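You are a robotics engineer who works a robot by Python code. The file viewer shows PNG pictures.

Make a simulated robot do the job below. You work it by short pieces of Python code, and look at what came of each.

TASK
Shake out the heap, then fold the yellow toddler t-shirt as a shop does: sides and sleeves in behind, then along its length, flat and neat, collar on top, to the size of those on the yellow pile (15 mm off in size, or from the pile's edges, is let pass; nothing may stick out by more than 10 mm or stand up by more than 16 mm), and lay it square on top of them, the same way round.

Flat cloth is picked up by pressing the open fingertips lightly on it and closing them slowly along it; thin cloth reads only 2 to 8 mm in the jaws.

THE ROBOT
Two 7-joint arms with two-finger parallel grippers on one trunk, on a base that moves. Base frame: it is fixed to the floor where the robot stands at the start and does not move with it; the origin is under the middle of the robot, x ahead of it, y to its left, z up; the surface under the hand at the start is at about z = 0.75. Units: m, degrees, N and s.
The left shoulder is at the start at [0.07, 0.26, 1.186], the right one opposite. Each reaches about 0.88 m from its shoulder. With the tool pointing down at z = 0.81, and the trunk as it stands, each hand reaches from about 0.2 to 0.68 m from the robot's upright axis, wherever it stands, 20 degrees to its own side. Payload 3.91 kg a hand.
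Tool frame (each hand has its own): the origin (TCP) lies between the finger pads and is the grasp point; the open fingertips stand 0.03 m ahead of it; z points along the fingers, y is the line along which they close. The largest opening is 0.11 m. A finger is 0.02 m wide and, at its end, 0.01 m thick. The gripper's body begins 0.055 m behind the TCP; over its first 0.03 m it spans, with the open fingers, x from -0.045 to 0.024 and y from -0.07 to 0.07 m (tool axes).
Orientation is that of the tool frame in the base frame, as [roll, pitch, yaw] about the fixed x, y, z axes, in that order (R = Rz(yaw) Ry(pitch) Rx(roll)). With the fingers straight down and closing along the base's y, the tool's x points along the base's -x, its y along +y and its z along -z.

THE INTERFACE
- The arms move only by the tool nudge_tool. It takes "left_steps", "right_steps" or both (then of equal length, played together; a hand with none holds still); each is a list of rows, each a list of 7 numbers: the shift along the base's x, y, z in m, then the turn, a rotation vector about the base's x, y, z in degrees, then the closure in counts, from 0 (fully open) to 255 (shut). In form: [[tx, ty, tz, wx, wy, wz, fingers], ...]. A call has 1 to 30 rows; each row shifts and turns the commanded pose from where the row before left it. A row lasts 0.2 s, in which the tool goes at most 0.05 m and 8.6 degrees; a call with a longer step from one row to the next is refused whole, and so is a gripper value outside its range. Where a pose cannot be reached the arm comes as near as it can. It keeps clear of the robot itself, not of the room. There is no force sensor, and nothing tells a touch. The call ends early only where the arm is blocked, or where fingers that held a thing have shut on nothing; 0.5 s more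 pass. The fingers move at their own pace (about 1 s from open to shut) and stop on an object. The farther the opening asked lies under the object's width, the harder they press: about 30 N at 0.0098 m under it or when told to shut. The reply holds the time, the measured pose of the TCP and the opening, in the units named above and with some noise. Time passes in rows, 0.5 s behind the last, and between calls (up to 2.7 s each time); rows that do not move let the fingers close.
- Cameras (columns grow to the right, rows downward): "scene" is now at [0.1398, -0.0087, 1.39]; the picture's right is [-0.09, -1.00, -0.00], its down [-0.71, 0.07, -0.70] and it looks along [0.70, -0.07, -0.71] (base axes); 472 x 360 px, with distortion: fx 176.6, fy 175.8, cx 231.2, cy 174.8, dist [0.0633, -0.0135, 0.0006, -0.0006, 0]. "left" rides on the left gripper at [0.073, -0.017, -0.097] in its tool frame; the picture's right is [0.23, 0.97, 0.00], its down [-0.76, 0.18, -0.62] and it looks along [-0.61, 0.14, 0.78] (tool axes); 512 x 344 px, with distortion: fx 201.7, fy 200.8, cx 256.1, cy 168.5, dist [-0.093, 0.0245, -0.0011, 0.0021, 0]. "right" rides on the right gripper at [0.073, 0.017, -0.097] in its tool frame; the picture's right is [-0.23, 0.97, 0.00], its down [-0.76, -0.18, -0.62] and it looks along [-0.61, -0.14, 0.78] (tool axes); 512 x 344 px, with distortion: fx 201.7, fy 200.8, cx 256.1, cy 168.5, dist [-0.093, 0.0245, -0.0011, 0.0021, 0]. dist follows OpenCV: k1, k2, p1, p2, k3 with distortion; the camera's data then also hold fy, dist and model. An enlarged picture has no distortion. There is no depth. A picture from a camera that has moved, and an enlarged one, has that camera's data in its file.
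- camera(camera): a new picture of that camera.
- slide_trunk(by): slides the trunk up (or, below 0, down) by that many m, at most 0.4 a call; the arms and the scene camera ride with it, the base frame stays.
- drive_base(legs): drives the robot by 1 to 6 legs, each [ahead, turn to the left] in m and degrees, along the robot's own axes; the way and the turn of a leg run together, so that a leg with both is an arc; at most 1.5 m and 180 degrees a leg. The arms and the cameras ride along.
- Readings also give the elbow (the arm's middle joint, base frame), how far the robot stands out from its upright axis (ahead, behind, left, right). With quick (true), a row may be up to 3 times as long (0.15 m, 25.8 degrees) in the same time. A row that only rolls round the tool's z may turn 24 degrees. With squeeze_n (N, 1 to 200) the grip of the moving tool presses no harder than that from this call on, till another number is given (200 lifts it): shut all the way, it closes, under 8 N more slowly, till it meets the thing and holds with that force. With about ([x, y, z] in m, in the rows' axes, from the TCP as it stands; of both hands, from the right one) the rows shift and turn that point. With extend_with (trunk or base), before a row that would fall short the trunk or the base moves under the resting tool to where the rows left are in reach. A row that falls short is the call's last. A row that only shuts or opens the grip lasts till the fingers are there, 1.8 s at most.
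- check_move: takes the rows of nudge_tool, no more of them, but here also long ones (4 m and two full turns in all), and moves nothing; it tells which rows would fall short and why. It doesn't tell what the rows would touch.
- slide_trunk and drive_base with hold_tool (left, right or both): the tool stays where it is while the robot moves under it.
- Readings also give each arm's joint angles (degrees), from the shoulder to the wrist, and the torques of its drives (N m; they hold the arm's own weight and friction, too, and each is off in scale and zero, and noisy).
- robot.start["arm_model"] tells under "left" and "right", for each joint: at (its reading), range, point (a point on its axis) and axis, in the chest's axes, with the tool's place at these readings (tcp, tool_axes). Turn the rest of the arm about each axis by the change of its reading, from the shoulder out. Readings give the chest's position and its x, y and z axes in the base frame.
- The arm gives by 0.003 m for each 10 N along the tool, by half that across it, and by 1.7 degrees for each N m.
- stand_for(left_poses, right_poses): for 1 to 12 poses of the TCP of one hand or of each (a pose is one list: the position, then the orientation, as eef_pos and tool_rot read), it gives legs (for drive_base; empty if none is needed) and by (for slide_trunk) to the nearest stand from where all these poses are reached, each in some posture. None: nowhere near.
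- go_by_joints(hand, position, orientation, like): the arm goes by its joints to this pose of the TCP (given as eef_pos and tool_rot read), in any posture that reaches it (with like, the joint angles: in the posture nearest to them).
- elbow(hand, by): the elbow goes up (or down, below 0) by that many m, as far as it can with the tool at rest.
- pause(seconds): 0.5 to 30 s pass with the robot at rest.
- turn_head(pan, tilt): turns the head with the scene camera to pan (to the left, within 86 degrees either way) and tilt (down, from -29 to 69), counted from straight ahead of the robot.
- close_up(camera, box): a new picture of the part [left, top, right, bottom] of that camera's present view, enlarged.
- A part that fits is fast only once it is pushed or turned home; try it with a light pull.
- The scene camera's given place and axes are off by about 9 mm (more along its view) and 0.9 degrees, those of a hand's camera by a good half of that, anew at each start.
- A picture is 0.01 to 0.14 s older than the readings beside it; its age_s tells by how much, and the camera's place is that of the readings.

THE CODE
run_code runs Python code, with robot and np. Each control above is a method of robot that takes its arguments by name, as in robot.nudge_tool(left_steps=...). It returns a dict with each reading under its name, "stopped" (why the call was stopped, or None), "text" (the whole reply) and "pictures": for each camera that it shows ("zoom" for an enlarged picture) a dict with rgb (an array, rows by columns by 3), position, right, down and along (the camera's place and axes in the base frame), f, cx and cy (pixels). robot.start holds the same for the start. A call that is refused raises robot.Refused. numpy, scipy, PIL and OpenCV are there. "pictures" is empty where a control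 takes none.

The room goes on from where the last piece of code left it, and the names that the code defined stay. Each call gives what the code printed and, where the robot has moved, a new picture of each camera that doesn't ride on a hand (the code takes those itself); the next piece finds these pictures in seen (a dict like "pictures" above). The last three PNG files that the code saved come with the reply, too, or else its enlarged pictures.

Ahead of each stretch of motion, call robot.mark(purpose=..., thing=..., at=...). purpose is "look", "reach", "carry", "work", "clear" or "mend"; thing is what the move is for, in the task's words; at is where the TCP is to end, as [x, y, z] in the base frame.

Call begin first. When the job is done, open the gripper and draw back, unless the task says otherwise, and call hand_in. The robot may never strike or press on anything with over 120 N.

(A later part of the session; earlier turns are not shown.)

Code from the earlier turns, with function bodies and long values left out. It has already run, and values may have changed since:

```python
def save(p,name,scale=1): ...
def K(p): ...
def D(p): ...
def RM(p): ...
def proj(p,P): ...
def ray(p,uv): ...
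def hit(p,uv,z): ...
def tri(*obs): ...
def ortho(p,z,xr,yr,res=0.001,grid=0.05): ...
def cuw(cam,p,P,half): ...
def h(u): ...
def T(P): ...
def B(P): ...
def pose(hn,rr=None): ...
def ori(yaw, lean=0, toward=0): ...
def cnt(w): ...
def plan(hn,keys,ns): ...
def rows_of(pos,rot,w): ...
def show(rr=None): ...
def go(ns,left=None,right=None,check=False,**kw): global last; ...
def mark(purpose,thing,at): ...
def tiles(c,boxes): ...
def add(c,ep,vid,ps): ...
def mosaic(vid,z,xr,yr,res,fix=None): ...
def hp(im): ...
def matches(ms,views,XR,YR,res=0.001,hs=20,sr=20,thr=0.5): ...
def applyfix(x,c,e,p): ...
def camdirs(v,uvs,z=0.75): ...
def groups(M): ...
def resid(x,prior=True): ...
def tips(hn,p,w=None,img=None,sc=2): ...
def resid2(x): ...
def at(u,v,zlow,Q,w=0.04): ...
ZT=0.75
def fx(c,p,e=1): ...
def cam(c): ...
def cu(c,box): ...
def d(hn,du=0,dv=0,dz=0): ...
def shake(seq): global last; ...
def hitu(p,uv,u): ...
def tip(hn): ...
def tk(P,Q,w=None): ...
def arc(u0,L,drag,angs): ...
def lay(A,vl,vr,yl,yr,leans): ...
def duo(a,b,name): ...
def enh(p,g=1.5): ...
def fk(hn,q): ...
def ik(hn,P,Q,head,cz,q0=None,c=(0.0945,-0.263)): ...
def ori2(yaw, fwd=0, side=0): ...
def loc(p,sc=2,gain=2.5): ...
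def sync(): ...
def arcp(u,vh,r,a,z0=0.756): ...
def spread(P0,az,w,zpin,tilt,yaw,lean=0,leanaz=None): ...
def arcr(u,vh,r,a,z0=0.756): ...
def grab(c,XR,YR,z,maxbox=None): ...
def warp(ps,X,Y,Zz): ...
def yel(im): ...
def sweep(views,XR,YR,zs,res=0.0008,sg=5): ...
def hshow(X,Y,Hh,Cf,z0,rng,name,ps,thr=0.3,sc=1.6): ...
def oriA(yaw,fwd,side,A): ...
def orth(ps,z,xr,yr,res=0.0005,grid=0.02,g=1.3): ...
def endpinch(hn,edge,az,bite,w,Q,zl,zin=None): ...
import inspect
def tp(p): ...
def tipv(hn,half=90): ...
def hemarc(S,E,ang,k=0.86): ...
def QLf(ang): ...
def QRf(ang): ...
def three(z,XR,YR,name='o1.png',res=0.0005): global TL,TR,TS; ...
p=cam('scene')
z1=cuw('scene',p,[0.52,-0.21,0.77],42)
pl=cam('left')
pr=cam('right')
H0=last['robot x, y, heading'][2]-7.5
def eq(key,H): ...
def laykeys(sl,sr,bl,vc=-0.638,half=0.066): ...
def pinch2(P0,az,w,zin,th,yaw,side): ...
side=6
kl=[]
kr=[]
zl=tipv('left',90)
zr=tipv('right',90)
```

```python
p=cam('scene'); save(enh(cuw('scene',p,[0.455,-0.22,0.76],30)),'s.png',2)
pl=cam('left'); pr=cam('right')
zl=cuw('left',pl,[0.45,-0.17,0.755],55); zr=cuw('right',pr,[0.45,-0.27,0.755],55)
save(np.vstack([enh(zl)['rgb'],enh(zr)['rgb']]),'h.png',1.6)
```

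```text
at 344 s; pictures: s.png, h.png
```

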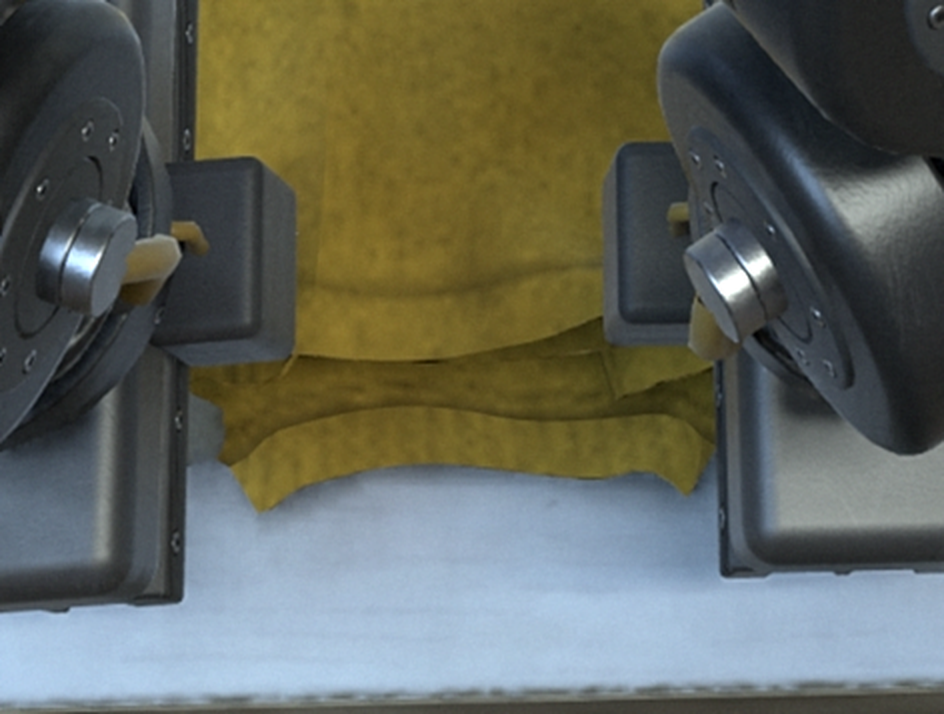

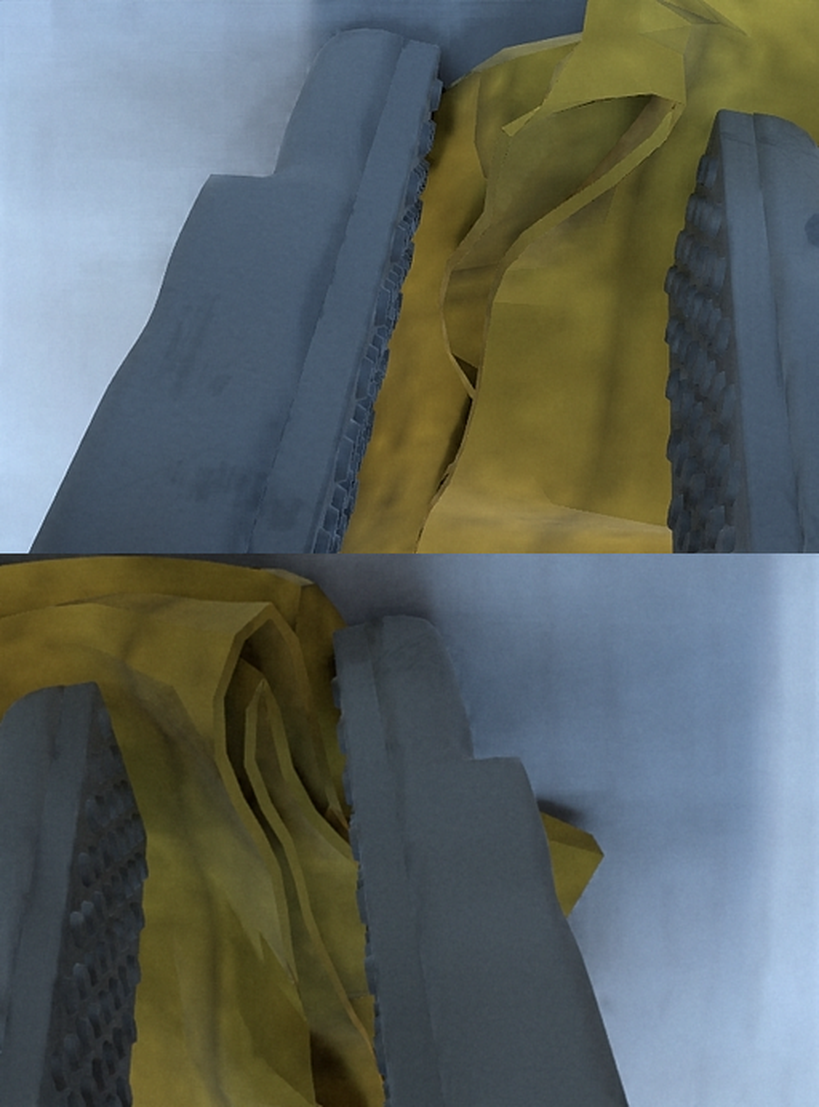

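```python
kl=[];kr=[]
for w,wc,z,th in((0.015,0.015,0.7545,18),(0.008,0.0,0.7540,22)):
    k=pinch2((0.476,-0.152),2.5,w,z,th,-90,-side)[0]; kl.append((k[0],k[1],wc))
    k=pinch2((0.480,-0.284),2.5,w,z,th,90,side)[0]; kr.append((k[0],k[1],wc))
go([3,4],left=kl,right=kr)
p=cam('scene'); save(enh(cuw('scene',p,[0.455,-0.22,0.76],30)),'s.png',2)
zl=tipv('left',90); zr=tipv('right',90)
save(np.vstack([enh(zl)['rgb'],enh(zr)['rgb']]),'h.png',1.6)
```

```text
left [ 0.4598 -0.1504  0.7841] err [-1.1 -0.5  2.9] rot err 0.1 w 0.0062 q [85.4, 1.6, -126.3, 127.3, -70.4, -46.9, 124.9] tau [15.75, -1.22, 3.65, 0.74, -0.02, -0.14, 0.0] elb [0.5206 0.0162 1.139 ]
right [ 0.4635 -0.2864  0.7843] err [-1.7  1.   3.1] rot err 0.6 w 0.0046 q [86.7, -6.8, -127.3, 124.5, -72.1, -43.3, 135.5] tau [13.8, -2.16, 2.96, 0.65, -0.27, 0.14, -0.08] elb [ 0.549  -0.4192  1.148 ]
t 345.3 stopped None chest [ 0.0932 -0.2629  1.1884]
at 345 s; pictures: scene, s.png, h.png
```

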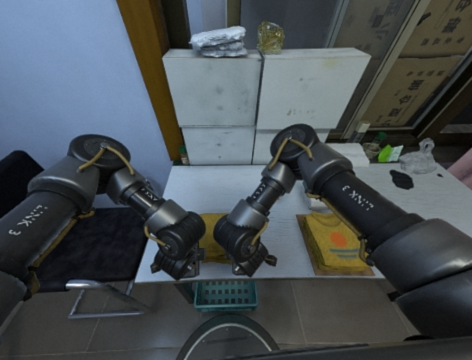

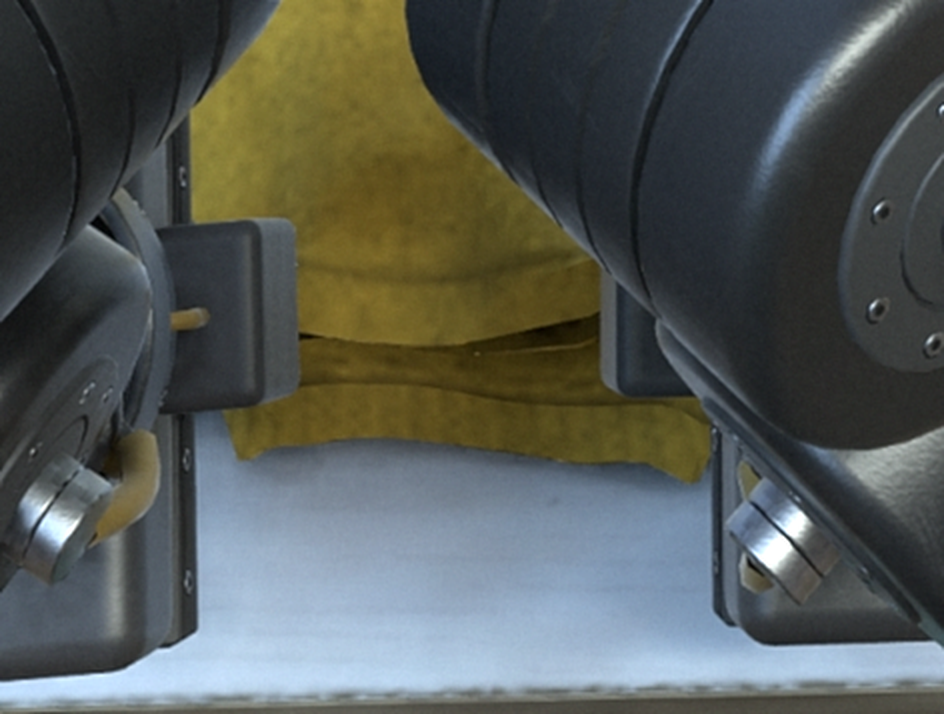

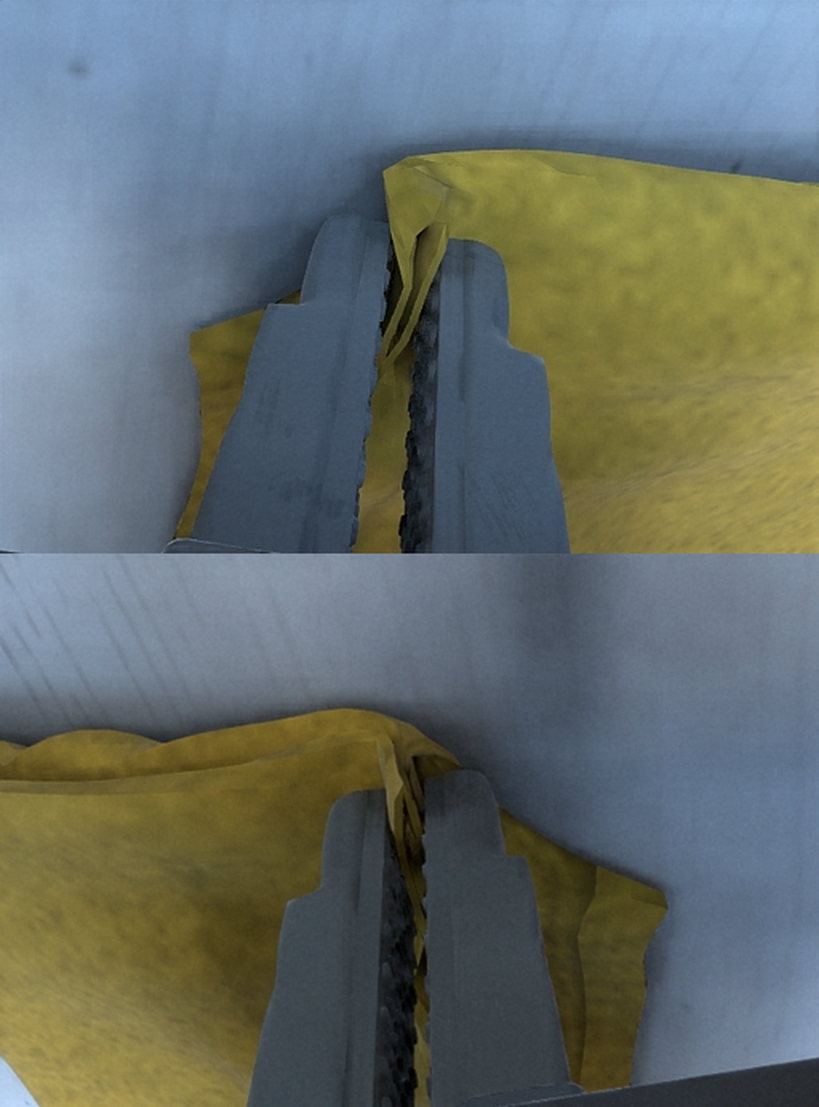

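```python
def pn(P0,az,w,zn,th,yaw,side,wc=None):
    k,o=pinch2(P0,az,w,zn+w*np.sin(np.radians(th)),th,yaw,side); return (k[0],k[1],w if wc is None else wc)
PR0=(0.481,-0.282)
kr=[pinch2(PR0,2.5,0.050,0.7585,4,90,6)[0], pn(PR0,2.5,0.050,ZT+0.0005,17,90,6), pn(PR0,2.5,0.034,ZT+0.0003,21,90,6), pn(PR0,2.5,0.022,ZT,26,90,6), pn(PR0,2.5,0.014,ZT,30,90,6), pn(PR0,2.5,0.008,ZT,32,90,6,0.0)]
rr=go([6,3,4,4,3,4],right=kr,check=True)
if 'every row' in rr['text']:
    mark('mend','right shoulder of the folded yellow t-shirt',kr[-1][0])
    go([6,3],right=kr[:2])
    z0=tipv('right',90)
    go([4,4],right=kr[2:4])
    zr=tipv('right',90)
    save(np.vstack([enh(z0)['rgb'],enh(zr)['rgb']]),'h.png',1.6)
```

```text
right max step 0.003 4.7
every row is in reach
left [ 0.4605 -0.1503  0.7841] err [-0.4 -0.4  2.9] rot err 0.4 w 0.0062 q [85.4, 1.6, -126.4, 127.4, -70.5, -47.1, 125.0] tau [15.49, -1.15, 3.48, 2.54, -0.1, 0.1, 0.08] elb [0.5206 0.0162 1.14  ]
right [ 0.4463 -0.2857  0.7897] err [-2.1 -0.   2.3] rot err 0.5 w 0.0499 q [87.1, -5.0, -124.6, 126.2, -69.8, -38.6, 132.8] tau [15.28, -1.72, 3.17, 0.62, -0.61, -0.41, -0.16] elb [ 0.5526 -0.4298  1.152 ]
t 347.6 stopped None chest [ 0.0937 -0.2635  1.1884]
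left [ 0.4602 -0.1503  0.7841] err [-0.7 -0.4  2.9] rot err 0.4 w 0.0062 q [85.4, 1.5, -126.4, 127.3, -70.5, -47.1, 125.0] tau [15.96, -1.12, 5.19, 1.34, -0.07, 0.17, 0.07] elb [0.5206 0.0162 1.139 ]
right [ 0.4548 -0.2848  0.7865] err [-3.3  0.5  3.8] rot err 0.5 w 0.0198 q [86.5, -12.8, -130.1, 126.1, -78.2, -45.7, 147.7] tau [13.15, -1.72, 2.77, -1.42, -0.7, -0.63, 0.01] elb [ 0.5367 -0.3823  1.146 ]
t 349.5 stopped None chest [ 0.0929 -0.2633  1.1883]
at 350 s; pictures: scene, h.png
```

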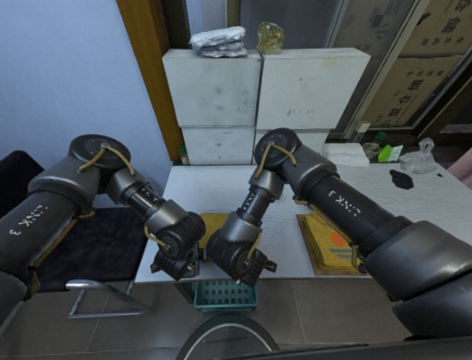

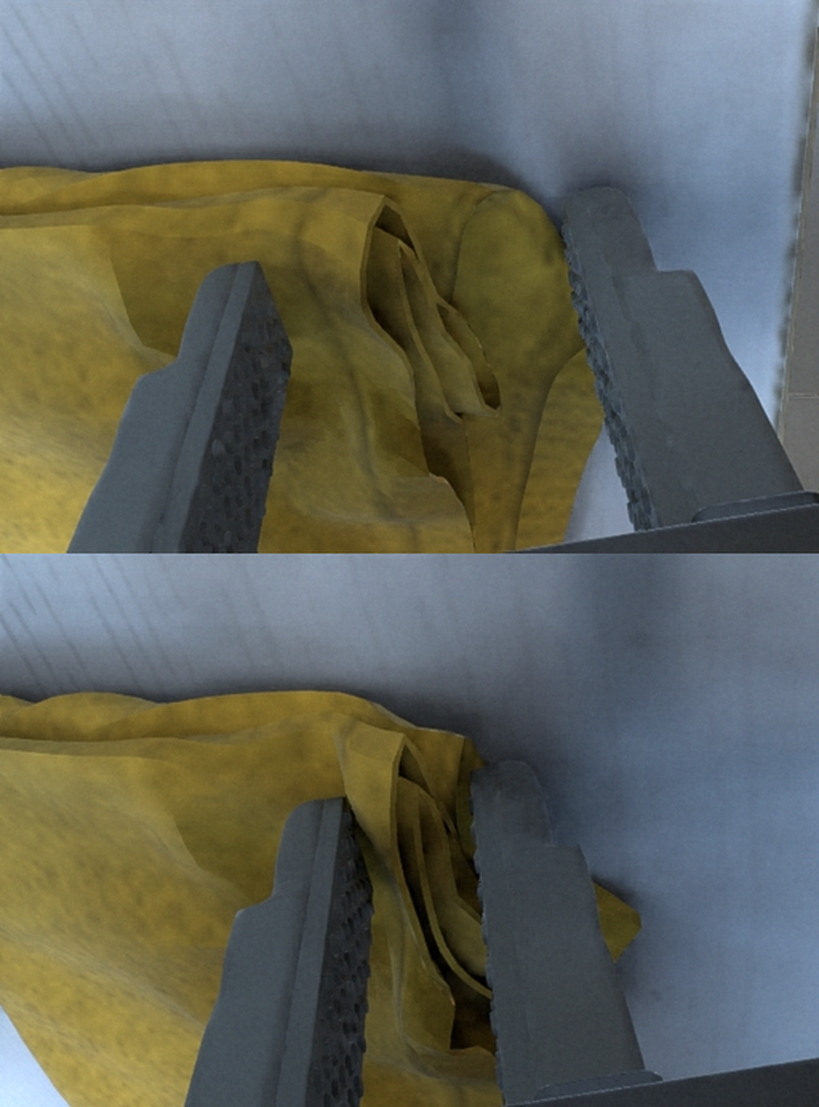

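```python
print('collar tip',hit(zr,[400,232.5],0.753))
kr=[pn(PR0,2.5,0.014,ZT,24,90,6), pn(PR0,2.5,0.007,ZT,31,90,6,0.0)]
go([3,5],right=kr)
zr=tipv('right',90); zl=tipv('left',90)
save(np.vstack([enh(zl)['rgb'],enh(zr)['rgb']]),'h.png',1.6)
```

```text
collar tip [[ 0.4313 -0.2594  0.753 ]]
left [ 0.4597 -0.1502  0.7844] err [-1.2 -0.3  3.2] rot err 0.4 w 0.0062 q [85.3, 1.6, -126.4, 127.3, -70.5, -47.1, 125.0] tau [15.18, -1.5, 3.19, 1.64, 0.09, 0.11, -0.03] elb [0.5206 0.0162 1.139 ]
right [ 0.4582 -0.2851  0.7835] err [-4.5  0.2  5.1] rot err 0.5 w 0.0069 q [86.6, -19.7, -136.6, 125.6, -81.9, -48.8, 159.2] tau [12.41, -0.9, 0.79, -1.86, -0.93, -0.23, -0.06] elb [ 0.5187 -0.3426  1.146 ]
t 351.8 stopped None chest [ 0.0919 -0.2633  1.1884]
at 352 s; pictures: scene, h.png
```

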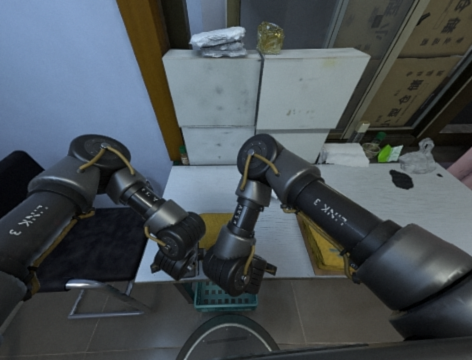

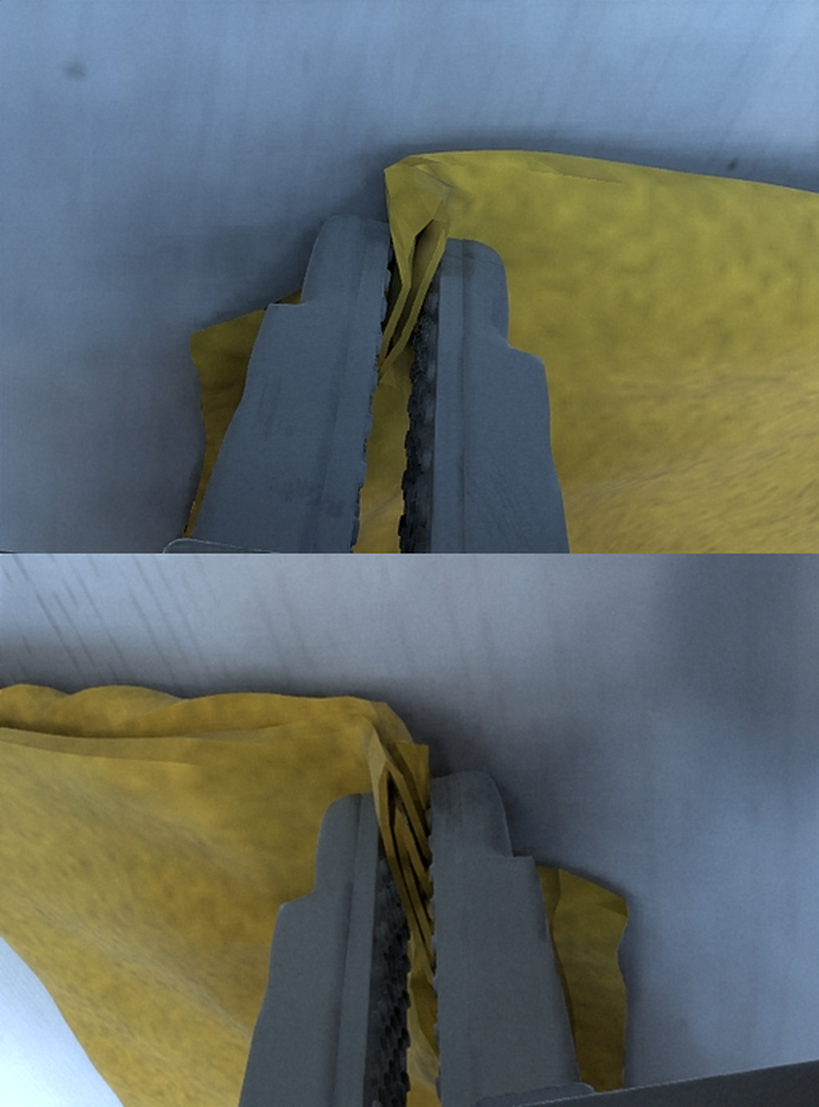

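```python
for hn in('left','right'):
    P,Q=pose(hn); print(hn,P+Q.apply([0,0,0.025]))
mark('carry','folded yellow t-shirt to the pile',(0.565,-0.572,0.85))
kl=[tk((0.471,-0.152,0.772),oriA(-90,21,-6,2.5)),tk((0.474,-0.152,0.80),oriA(-90,18,-6,2.5))]
kr=[tk((0.474,-0.283,0.772),oriA(90,26,6,2.5)),tk((0.478,-0.284,0.80),oriA(90,18,6,2.5))]
go([3,3],left=kl,right=kr)
zr=tipv('right',110); zl=tipv('left',110)
save(np.vstack([enh(zl)['rgb'],enh(zr)['rgb']]),'h.png',1.6)
p=cam('scene'); save(enh(cuw('scene',p,[0.48,-0.22,0.78],40)),'s.png',2)
```

```text
left [ 0.4693 -0.1522  0.7614]
right [ 0.471  -0.2823  0.7622]
left [ 0.4653 -0.1499  0.8247] err [-0.9 -0.1  1.1] rot err 0.2 w 0.0035 q [91.4, 4.4, -121.0, 130.8, -69.8, -36.9, 123.0] tau [17.99, -1.5, 6.25, 1.29, -0.16, -0.39, 0.03] elb [0.5219 0.0342 1.182 ]
right [ 0.4696 -0.2861  0.8241] err [-0.8  0.7  0.5] rot err 0.5 w 0.0064 q [93.5, -3.9, -122.9, 128.1, -68.9, -34.7, 132.7] tau [15.38, -1.62, 4.2, 1.44, -0.46, -0.25, -0.14] elb [ 0.5558 -0.4363  1.195 ]
t 353.5 stopped None chest [ 0.0946 -0.2629  1.1883]
at 354 s; pictures: scene, h.png, s.png
```

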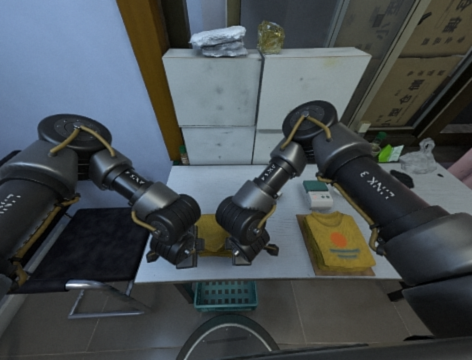

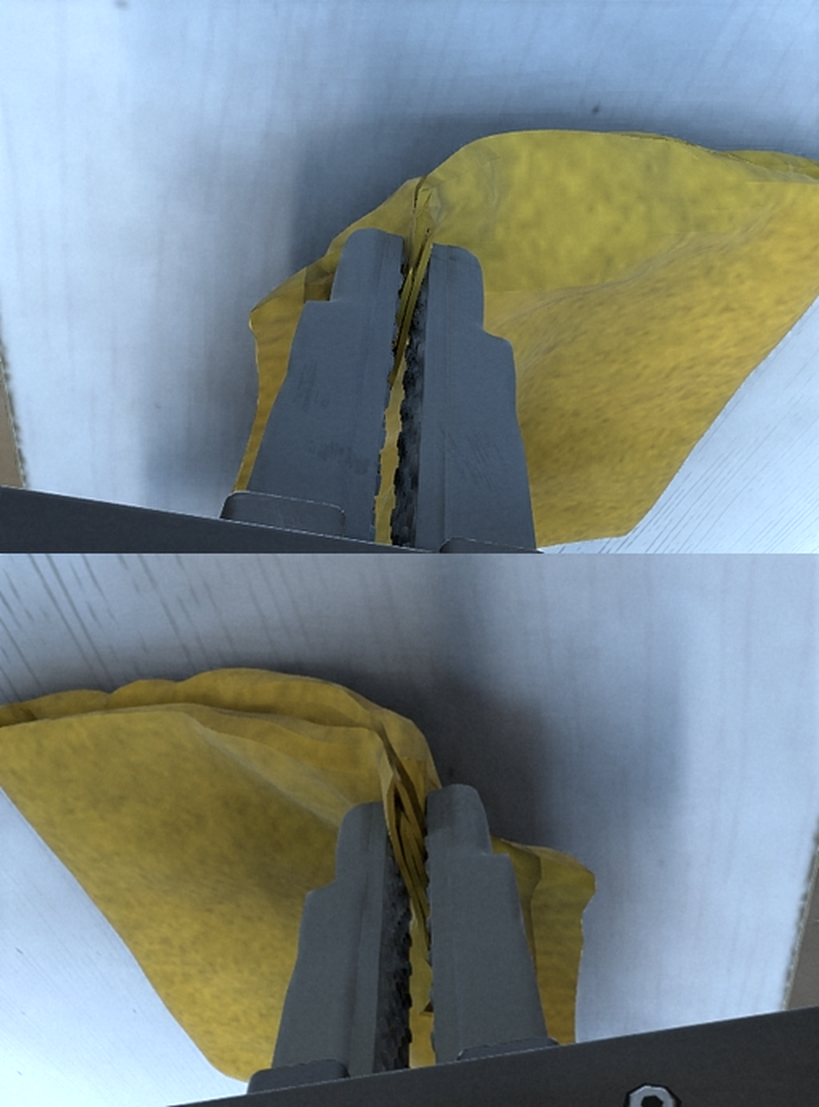

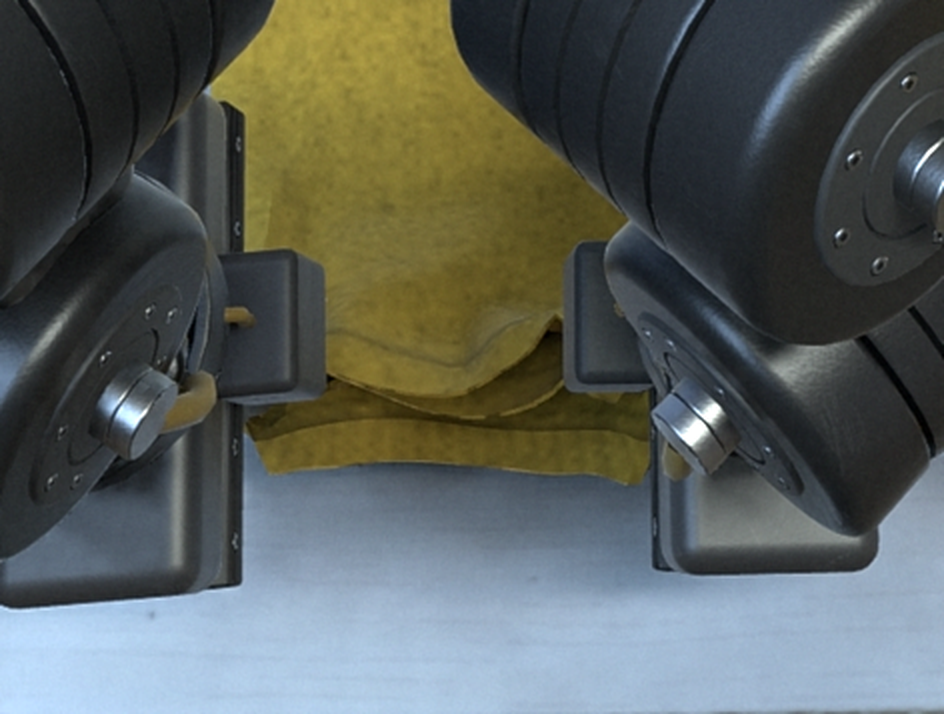

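```python
zs=cuw('scene',p,[0.48,-0.22,0.78],40)
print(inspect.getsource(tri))
print(tri([zs,zl],[h([270,475]),np.array([250,312])/1.6]))
print(tri([zs,zr],[h([638,484]),np.array([595,875-553])/1.6]))
P,Q=pose('left'); pl=cam('left'); z1=cuw('left',pl,P+Q.apply([0.005,0,0.03]),45)
P,Q=pose('right'); pr=cam('right'); z2=cuw('right',pr,P+Q.apply([0.005,0,0.03]),45)
save(np.vstack([enh(z1)['rgb'],enh(z2)['rgb']]),'h.png',1.8)
```

```text
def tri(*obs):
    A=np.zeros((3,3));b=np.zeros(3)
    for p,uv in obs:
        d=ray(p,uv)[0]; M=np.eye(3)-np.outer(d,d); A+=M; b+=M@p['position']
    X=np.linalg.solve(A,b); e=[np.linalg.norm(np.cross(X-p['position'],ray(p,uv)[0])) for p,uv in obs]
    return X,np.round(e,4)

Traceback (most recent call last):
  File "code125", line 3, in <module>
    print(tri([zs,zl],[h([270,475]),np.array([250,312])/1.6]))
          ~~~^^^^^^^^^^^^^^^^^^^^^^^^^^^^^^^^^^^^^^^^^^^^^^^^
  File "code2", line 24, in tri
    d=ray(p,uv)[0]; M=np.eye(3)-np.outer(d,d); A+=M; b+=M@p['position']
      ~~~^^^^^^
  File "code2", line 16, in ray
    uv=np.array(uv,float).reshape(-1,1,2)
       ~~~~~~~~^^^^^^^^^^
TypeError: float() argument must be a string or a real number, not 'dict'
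at 354 s; pictures: 743_zoom.png
```

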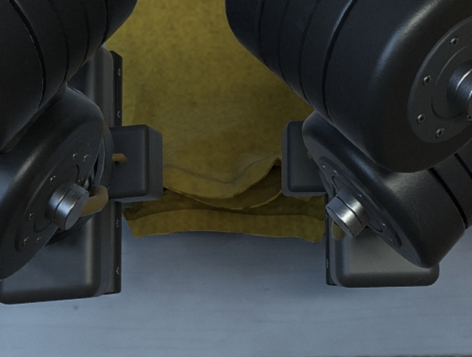

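```python
print(tri((zs,h([270,475])),(zl,np.array([250,312])/1.6)))
print(tri((zs,h([638,484])),(zr,np.array([595,875-553])/1.6)))
P,Q=pose('left'); pl=cam('left'); z1=cuw('left',pl,P+Q.apply([0.005,0,0.03]),45)
P,Q=pose('right'); pr=cam('right'); z2=cuw('right',pr,P+Q.apply([0.005,0,0.03]),45)
save(np.vstack([enh(z1)['rgb'],enh(z2)['rgb']]),'h.png',1.8)
```

```text
(array([ 0.4445, -0.1645,  0.7931]), array([0.0005, 0.0005]))
(array([ 0.4427, -0.2674,  0.7889]), array([0.0003, 0.0003]))
at 354 s; pictures: h.png
```

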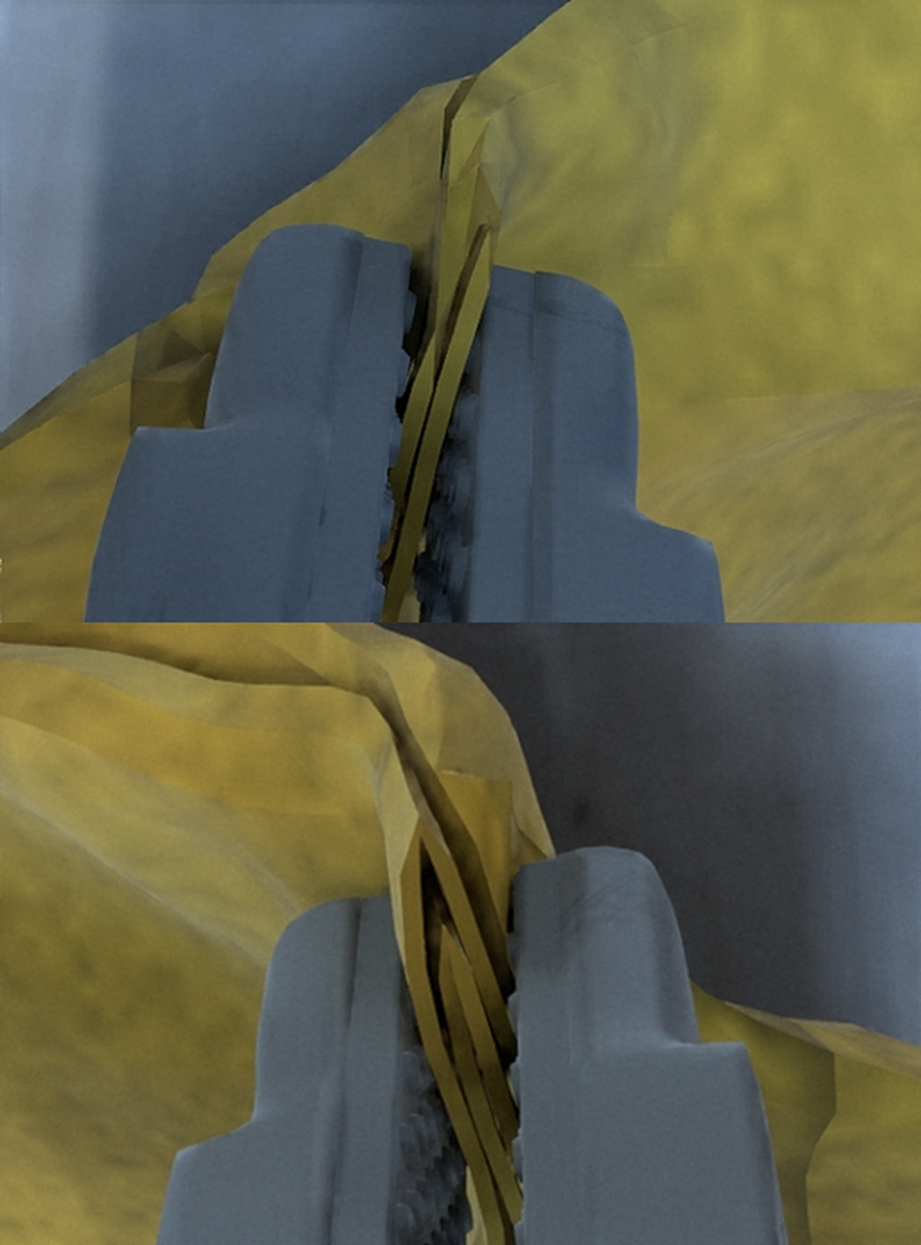

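```python
kl=[tk((0.486,-0.1515,0.85),oriA(-90,13,-6,2.5)),tk((0.505,-0.151,0.90),oriA(-90,6,-6,2.5)),tk((0.515,-0.151,0.94),oriA(-90,0,-6,2.5))]
kr=[tk((0.491,-0.2835,0.85),oriA(90,13,6,2.5)),tk((0.5105,-0.283,0.90),oriA(90,6,6,2.5)),tk((0.5207,-0.283,0.94),oriA(90,0,6,2.5))]
go([4,4,4],left=kl,right=kr)
zr=tipv('right',150); zl=tipv('left',150)
save(np.vstack([enh(zl)['rgb'],enh(zr)['rgb']]),'h.png',1.6)
p=cam('scene'); zs=cuw('scene',p,[0.51,-0.22,0.88],50); save(enh(zs),'s.png',2)
```

```text
left [ 0.5149 -0.1487  0.9656] err [ 0.  -0.3  0.7] rot err 0.5 w 0.0035 q [108.5, 15.8, -106.3, 120.0, -66.0, 8.7, 102.0] tau [19.0, -0.05, 6.61, -1.24, 0.28, -0.11, 0.08] elb [0.4927 0.1036 1.298 ]
right [ 0.5198 -0.2854  0.9656] err [-1.   0.2  0.7] rot err 0.5 w 0.0062 q [109.4, 12.0, -107.1, 119.2, -63.4, 8.4, 109.0] tau [17.46, -0.48, 6.5, -2.61, 0.19, 0.23, -0.12] elb [ 0.5453 -0.5388  1.305 ]
t 356.5 stopped None chest [ 0.0948 -0.2631  1.1879]
at 359 s; pictures: scene, h.png, s.png
```

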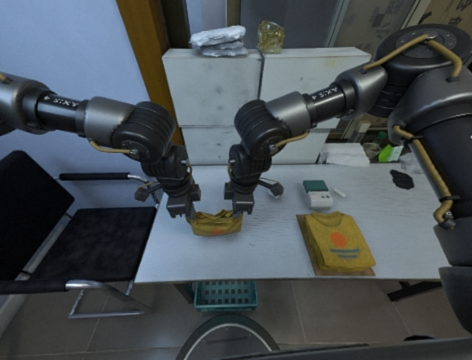

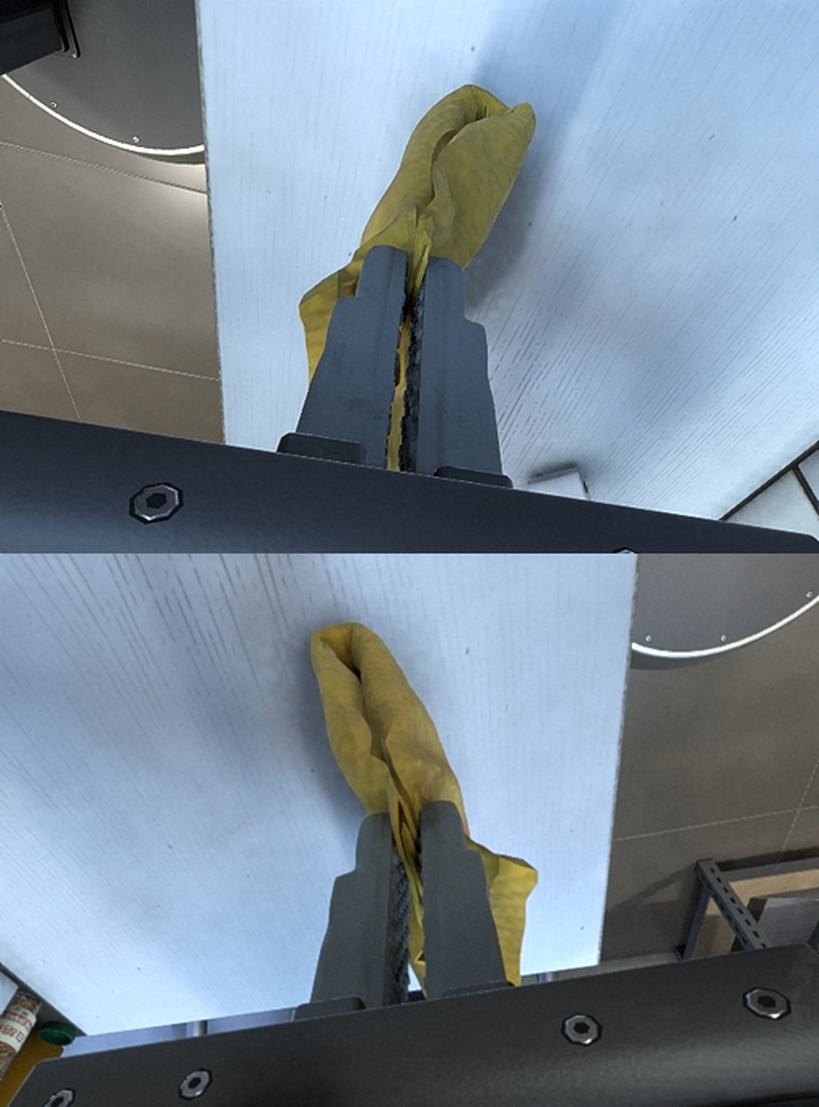

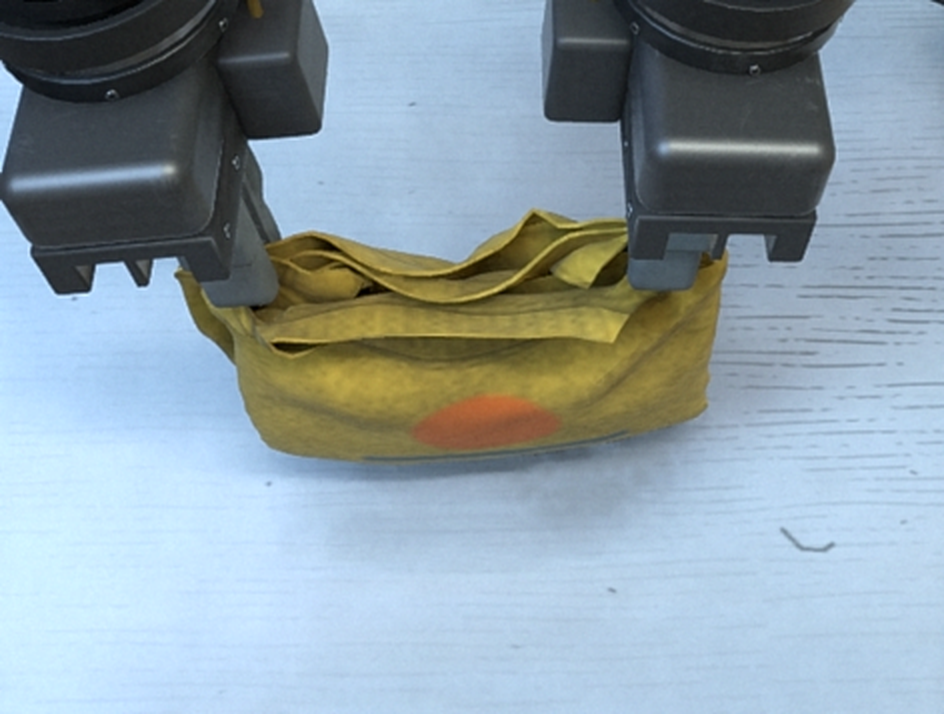

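```python
pl=cam('left'); pr=cam('right')
zl=cuw('left',pl,[0.53,-0.14,0.85],70); zr=cuw('right',pr,[0.53,-0.29,0.85],70)
save(np.vstack([enh(zl)['rgb'],enh(zr)['rgb']]),'h.png',2)
print(tri((zs,h([706,410])),(tipv('right',150),np.array([350,72])/1.6)))
print(tri((zs,h([270,450])),(tipv('left',150),np.array([468,87])/1.6)))
XP=(0.38,0.70);YP=(-0.78,-0.50)
TP=grab('scene',XP,YP,0.808)
save(orth(TP,0.808,XP,YP,res=0.0004),'o2.png')
```

```text
(array([ 0.542 , -0.3042,  0.7858]), array([0.0011, 0.0011]))
(array([ 0.5268, -0.1366,  0.7868]), array([0.0012, 0.0012]))
at 362 s; pictures: h.png, o2.png
```

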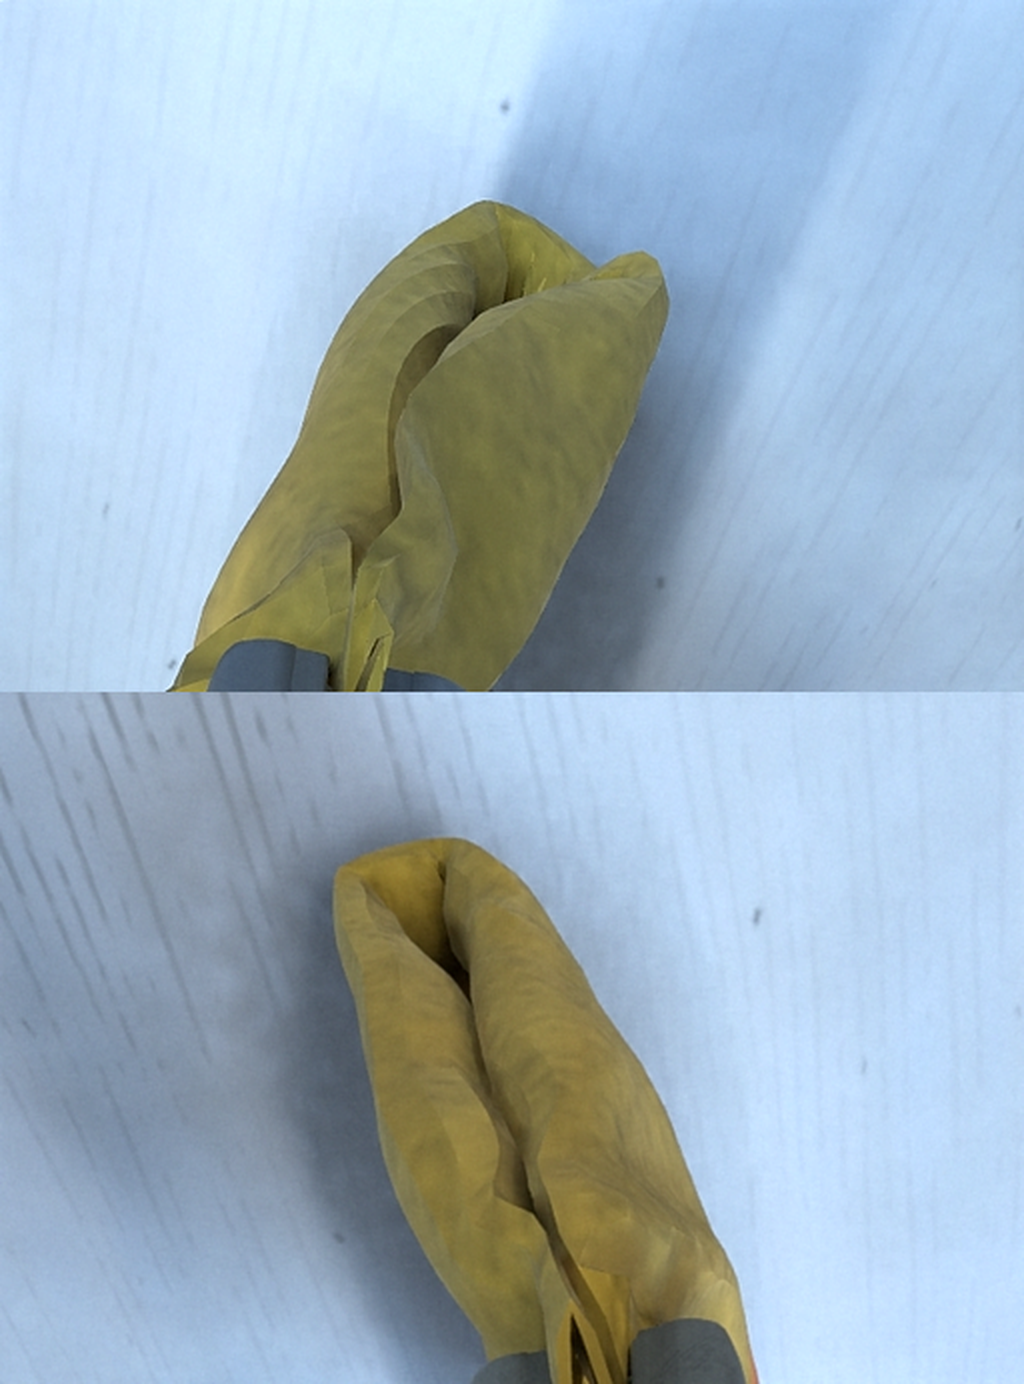

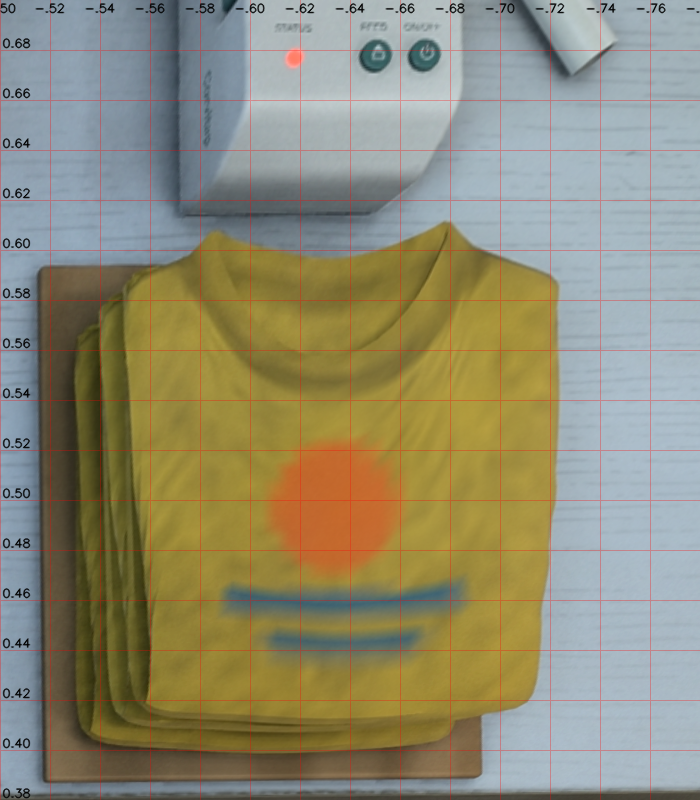

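```python
VC=-0.639; HF=0.066; HP=-24
def pairk(u,z,f=0,vc=VC,rot=0,w=None,sl=6,sr=6):
    e=np.array([-np.sin(np.radians(rot)),np.cos(np.radians(rot)),0])*HF; c=np.array([u,vc,z])
    return tk(c+e,oriA(-90,f,-sl,rot),w),tk(c-e,oriA(90,f,sr,rot),w)
a1,b1=pairk(0.522,0.99,0,-0.26,7)
a2,b2=pairk(0.385,1.0)
kl=[a1,eq(a2,HP)]; kr=[b1,eq(b2,HP)]
rr=go([6,11],left=kl,right=kr,check=True)
if 'every row' in rr['text']:
    go([6,11],left=kl,right=kr)
    last=robot.drive_base(legs=[[0,HP-H0]]); print(last['robot x, y, heading'],last['stopped']); sync(); show()
    p=cam('scene'); save(p,'s.png',2)
    save(np.vstack([cam('left')['rgb'],cam('right')['rgb']]),'h.png',1.6)
```

```text
left max step 0.023 2.3
right max step 0.022 2.3
every row is in reach
left [ 0.4961 -0.3949  1.0256] err [-0.2  0.4  0.7] rot err 0.5 w 0.0035 q [115.4, -20.4, -97.7, 88.6, -69.1, 19.9, 135.9] tau [16.08, 5.82, 7.3, -1.92, 0.4, -0.09, 0.05] elb [ 0.4685 -0.1343  1.333 ]
right [ 0.5603 -0.5152  1.0252] err [-1.2  0.8  0.3] rot err 0.3 w 0.0062 q [122.5, 45.1, -116.5, 121.6, -71.0, 21.6, 50.9] tau [15.21, -6.53, 6.38, -2.21, -0.01, 0.16, -0.15] elb [ 0.4526 -0.7454  1.332 ]
t 365.8 stopped None chest [ 0.0948 -0.2632  1.1891]
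[0.1255, -0.2468, -16.9] None
left [ 0.3818 -0.573   1.0248] err [0. 0. 0.] rot err 0.0 w 0.0035 q [115.2, -20.4, -97.7, 88.6, -69.1, 19.8, 136.1] tau [18.71, 5.16, 6.72, -1.96, 0.21, -0.03, -0.01] elb [ 0.4839 -0.331   1.332 ]
right [ 0.3803 -0.7097  1.0252] err [0. 0. 0.] rot err 0.0 w 0.0062 q [122.5, 45.1, -116.5, 121.5, -71.1, 21.6, 50.8] tau [14.96, -5.73, 6.29, -3.05, 0.06, 0.2, -0.08] elb [ 0.1755 -0.8582  1.331 ]
t 368.3 stopped None chest [ 0.0941 -0.2639  1.1891]
at 369 s; pictures: scene, s.png, h.png
```

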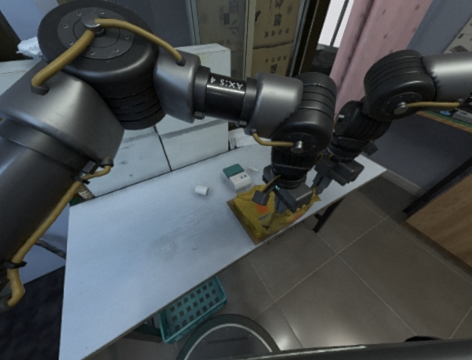

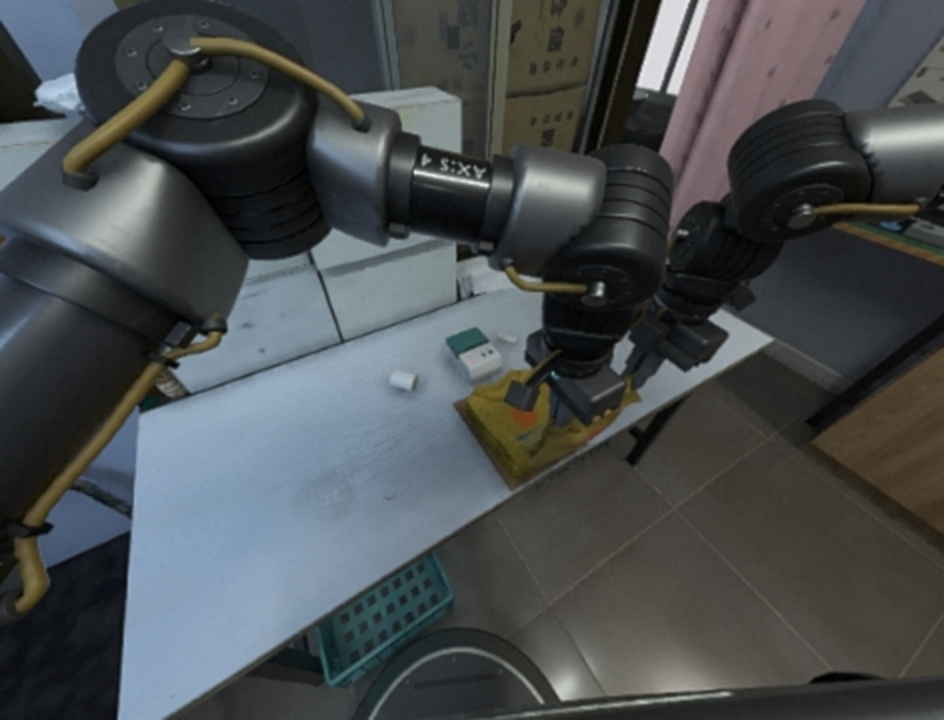

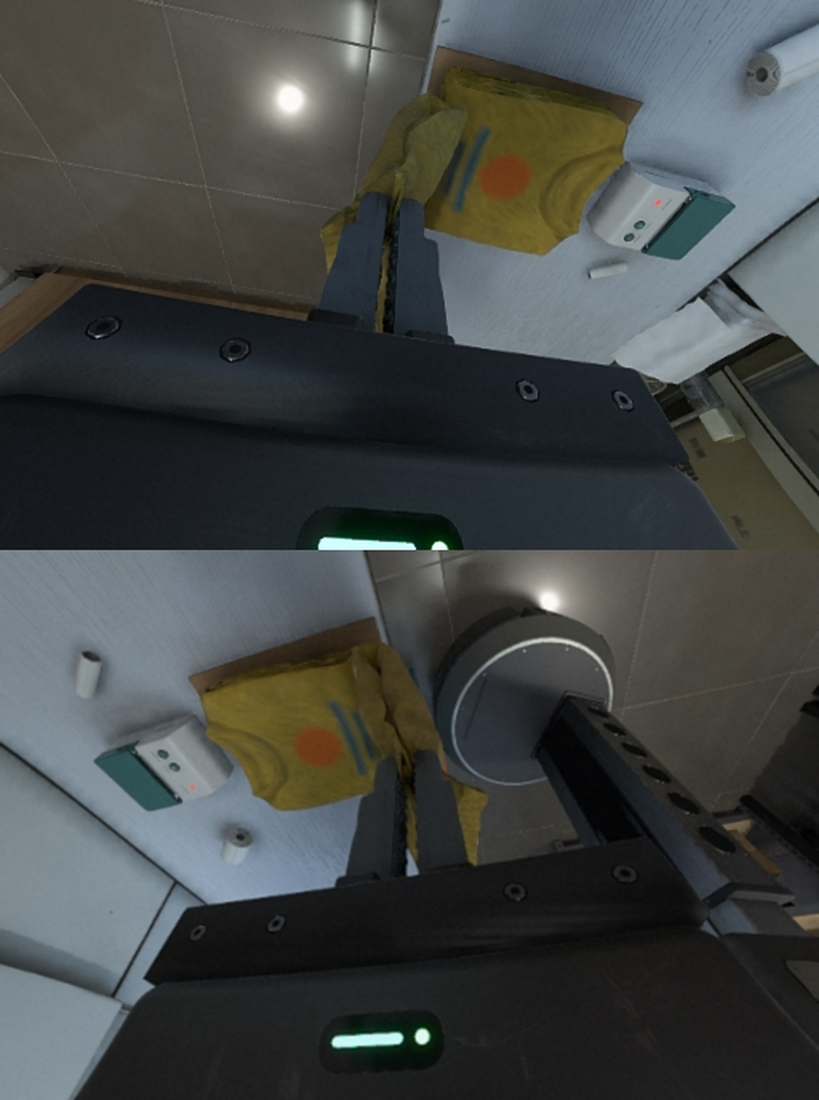

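```python
XP=(0.37,0.66);YP=(-0.77,-0.51)
three(0.808,XP,YP,'o1.png')
X,Y,Hh,Cf=sweep([TL,TR,TS],(0.39,0.63),(-0.75,-0.53),np.arange(0.785,0.83,0.001))
hshow(X,Y,Hh,Cf,0.785,0.04,'hm.png',TL,sc=2.2)
PILE0=(TL,TR,TS)
```

```text
at 369 s; pictures: o1.png, hm.png
```

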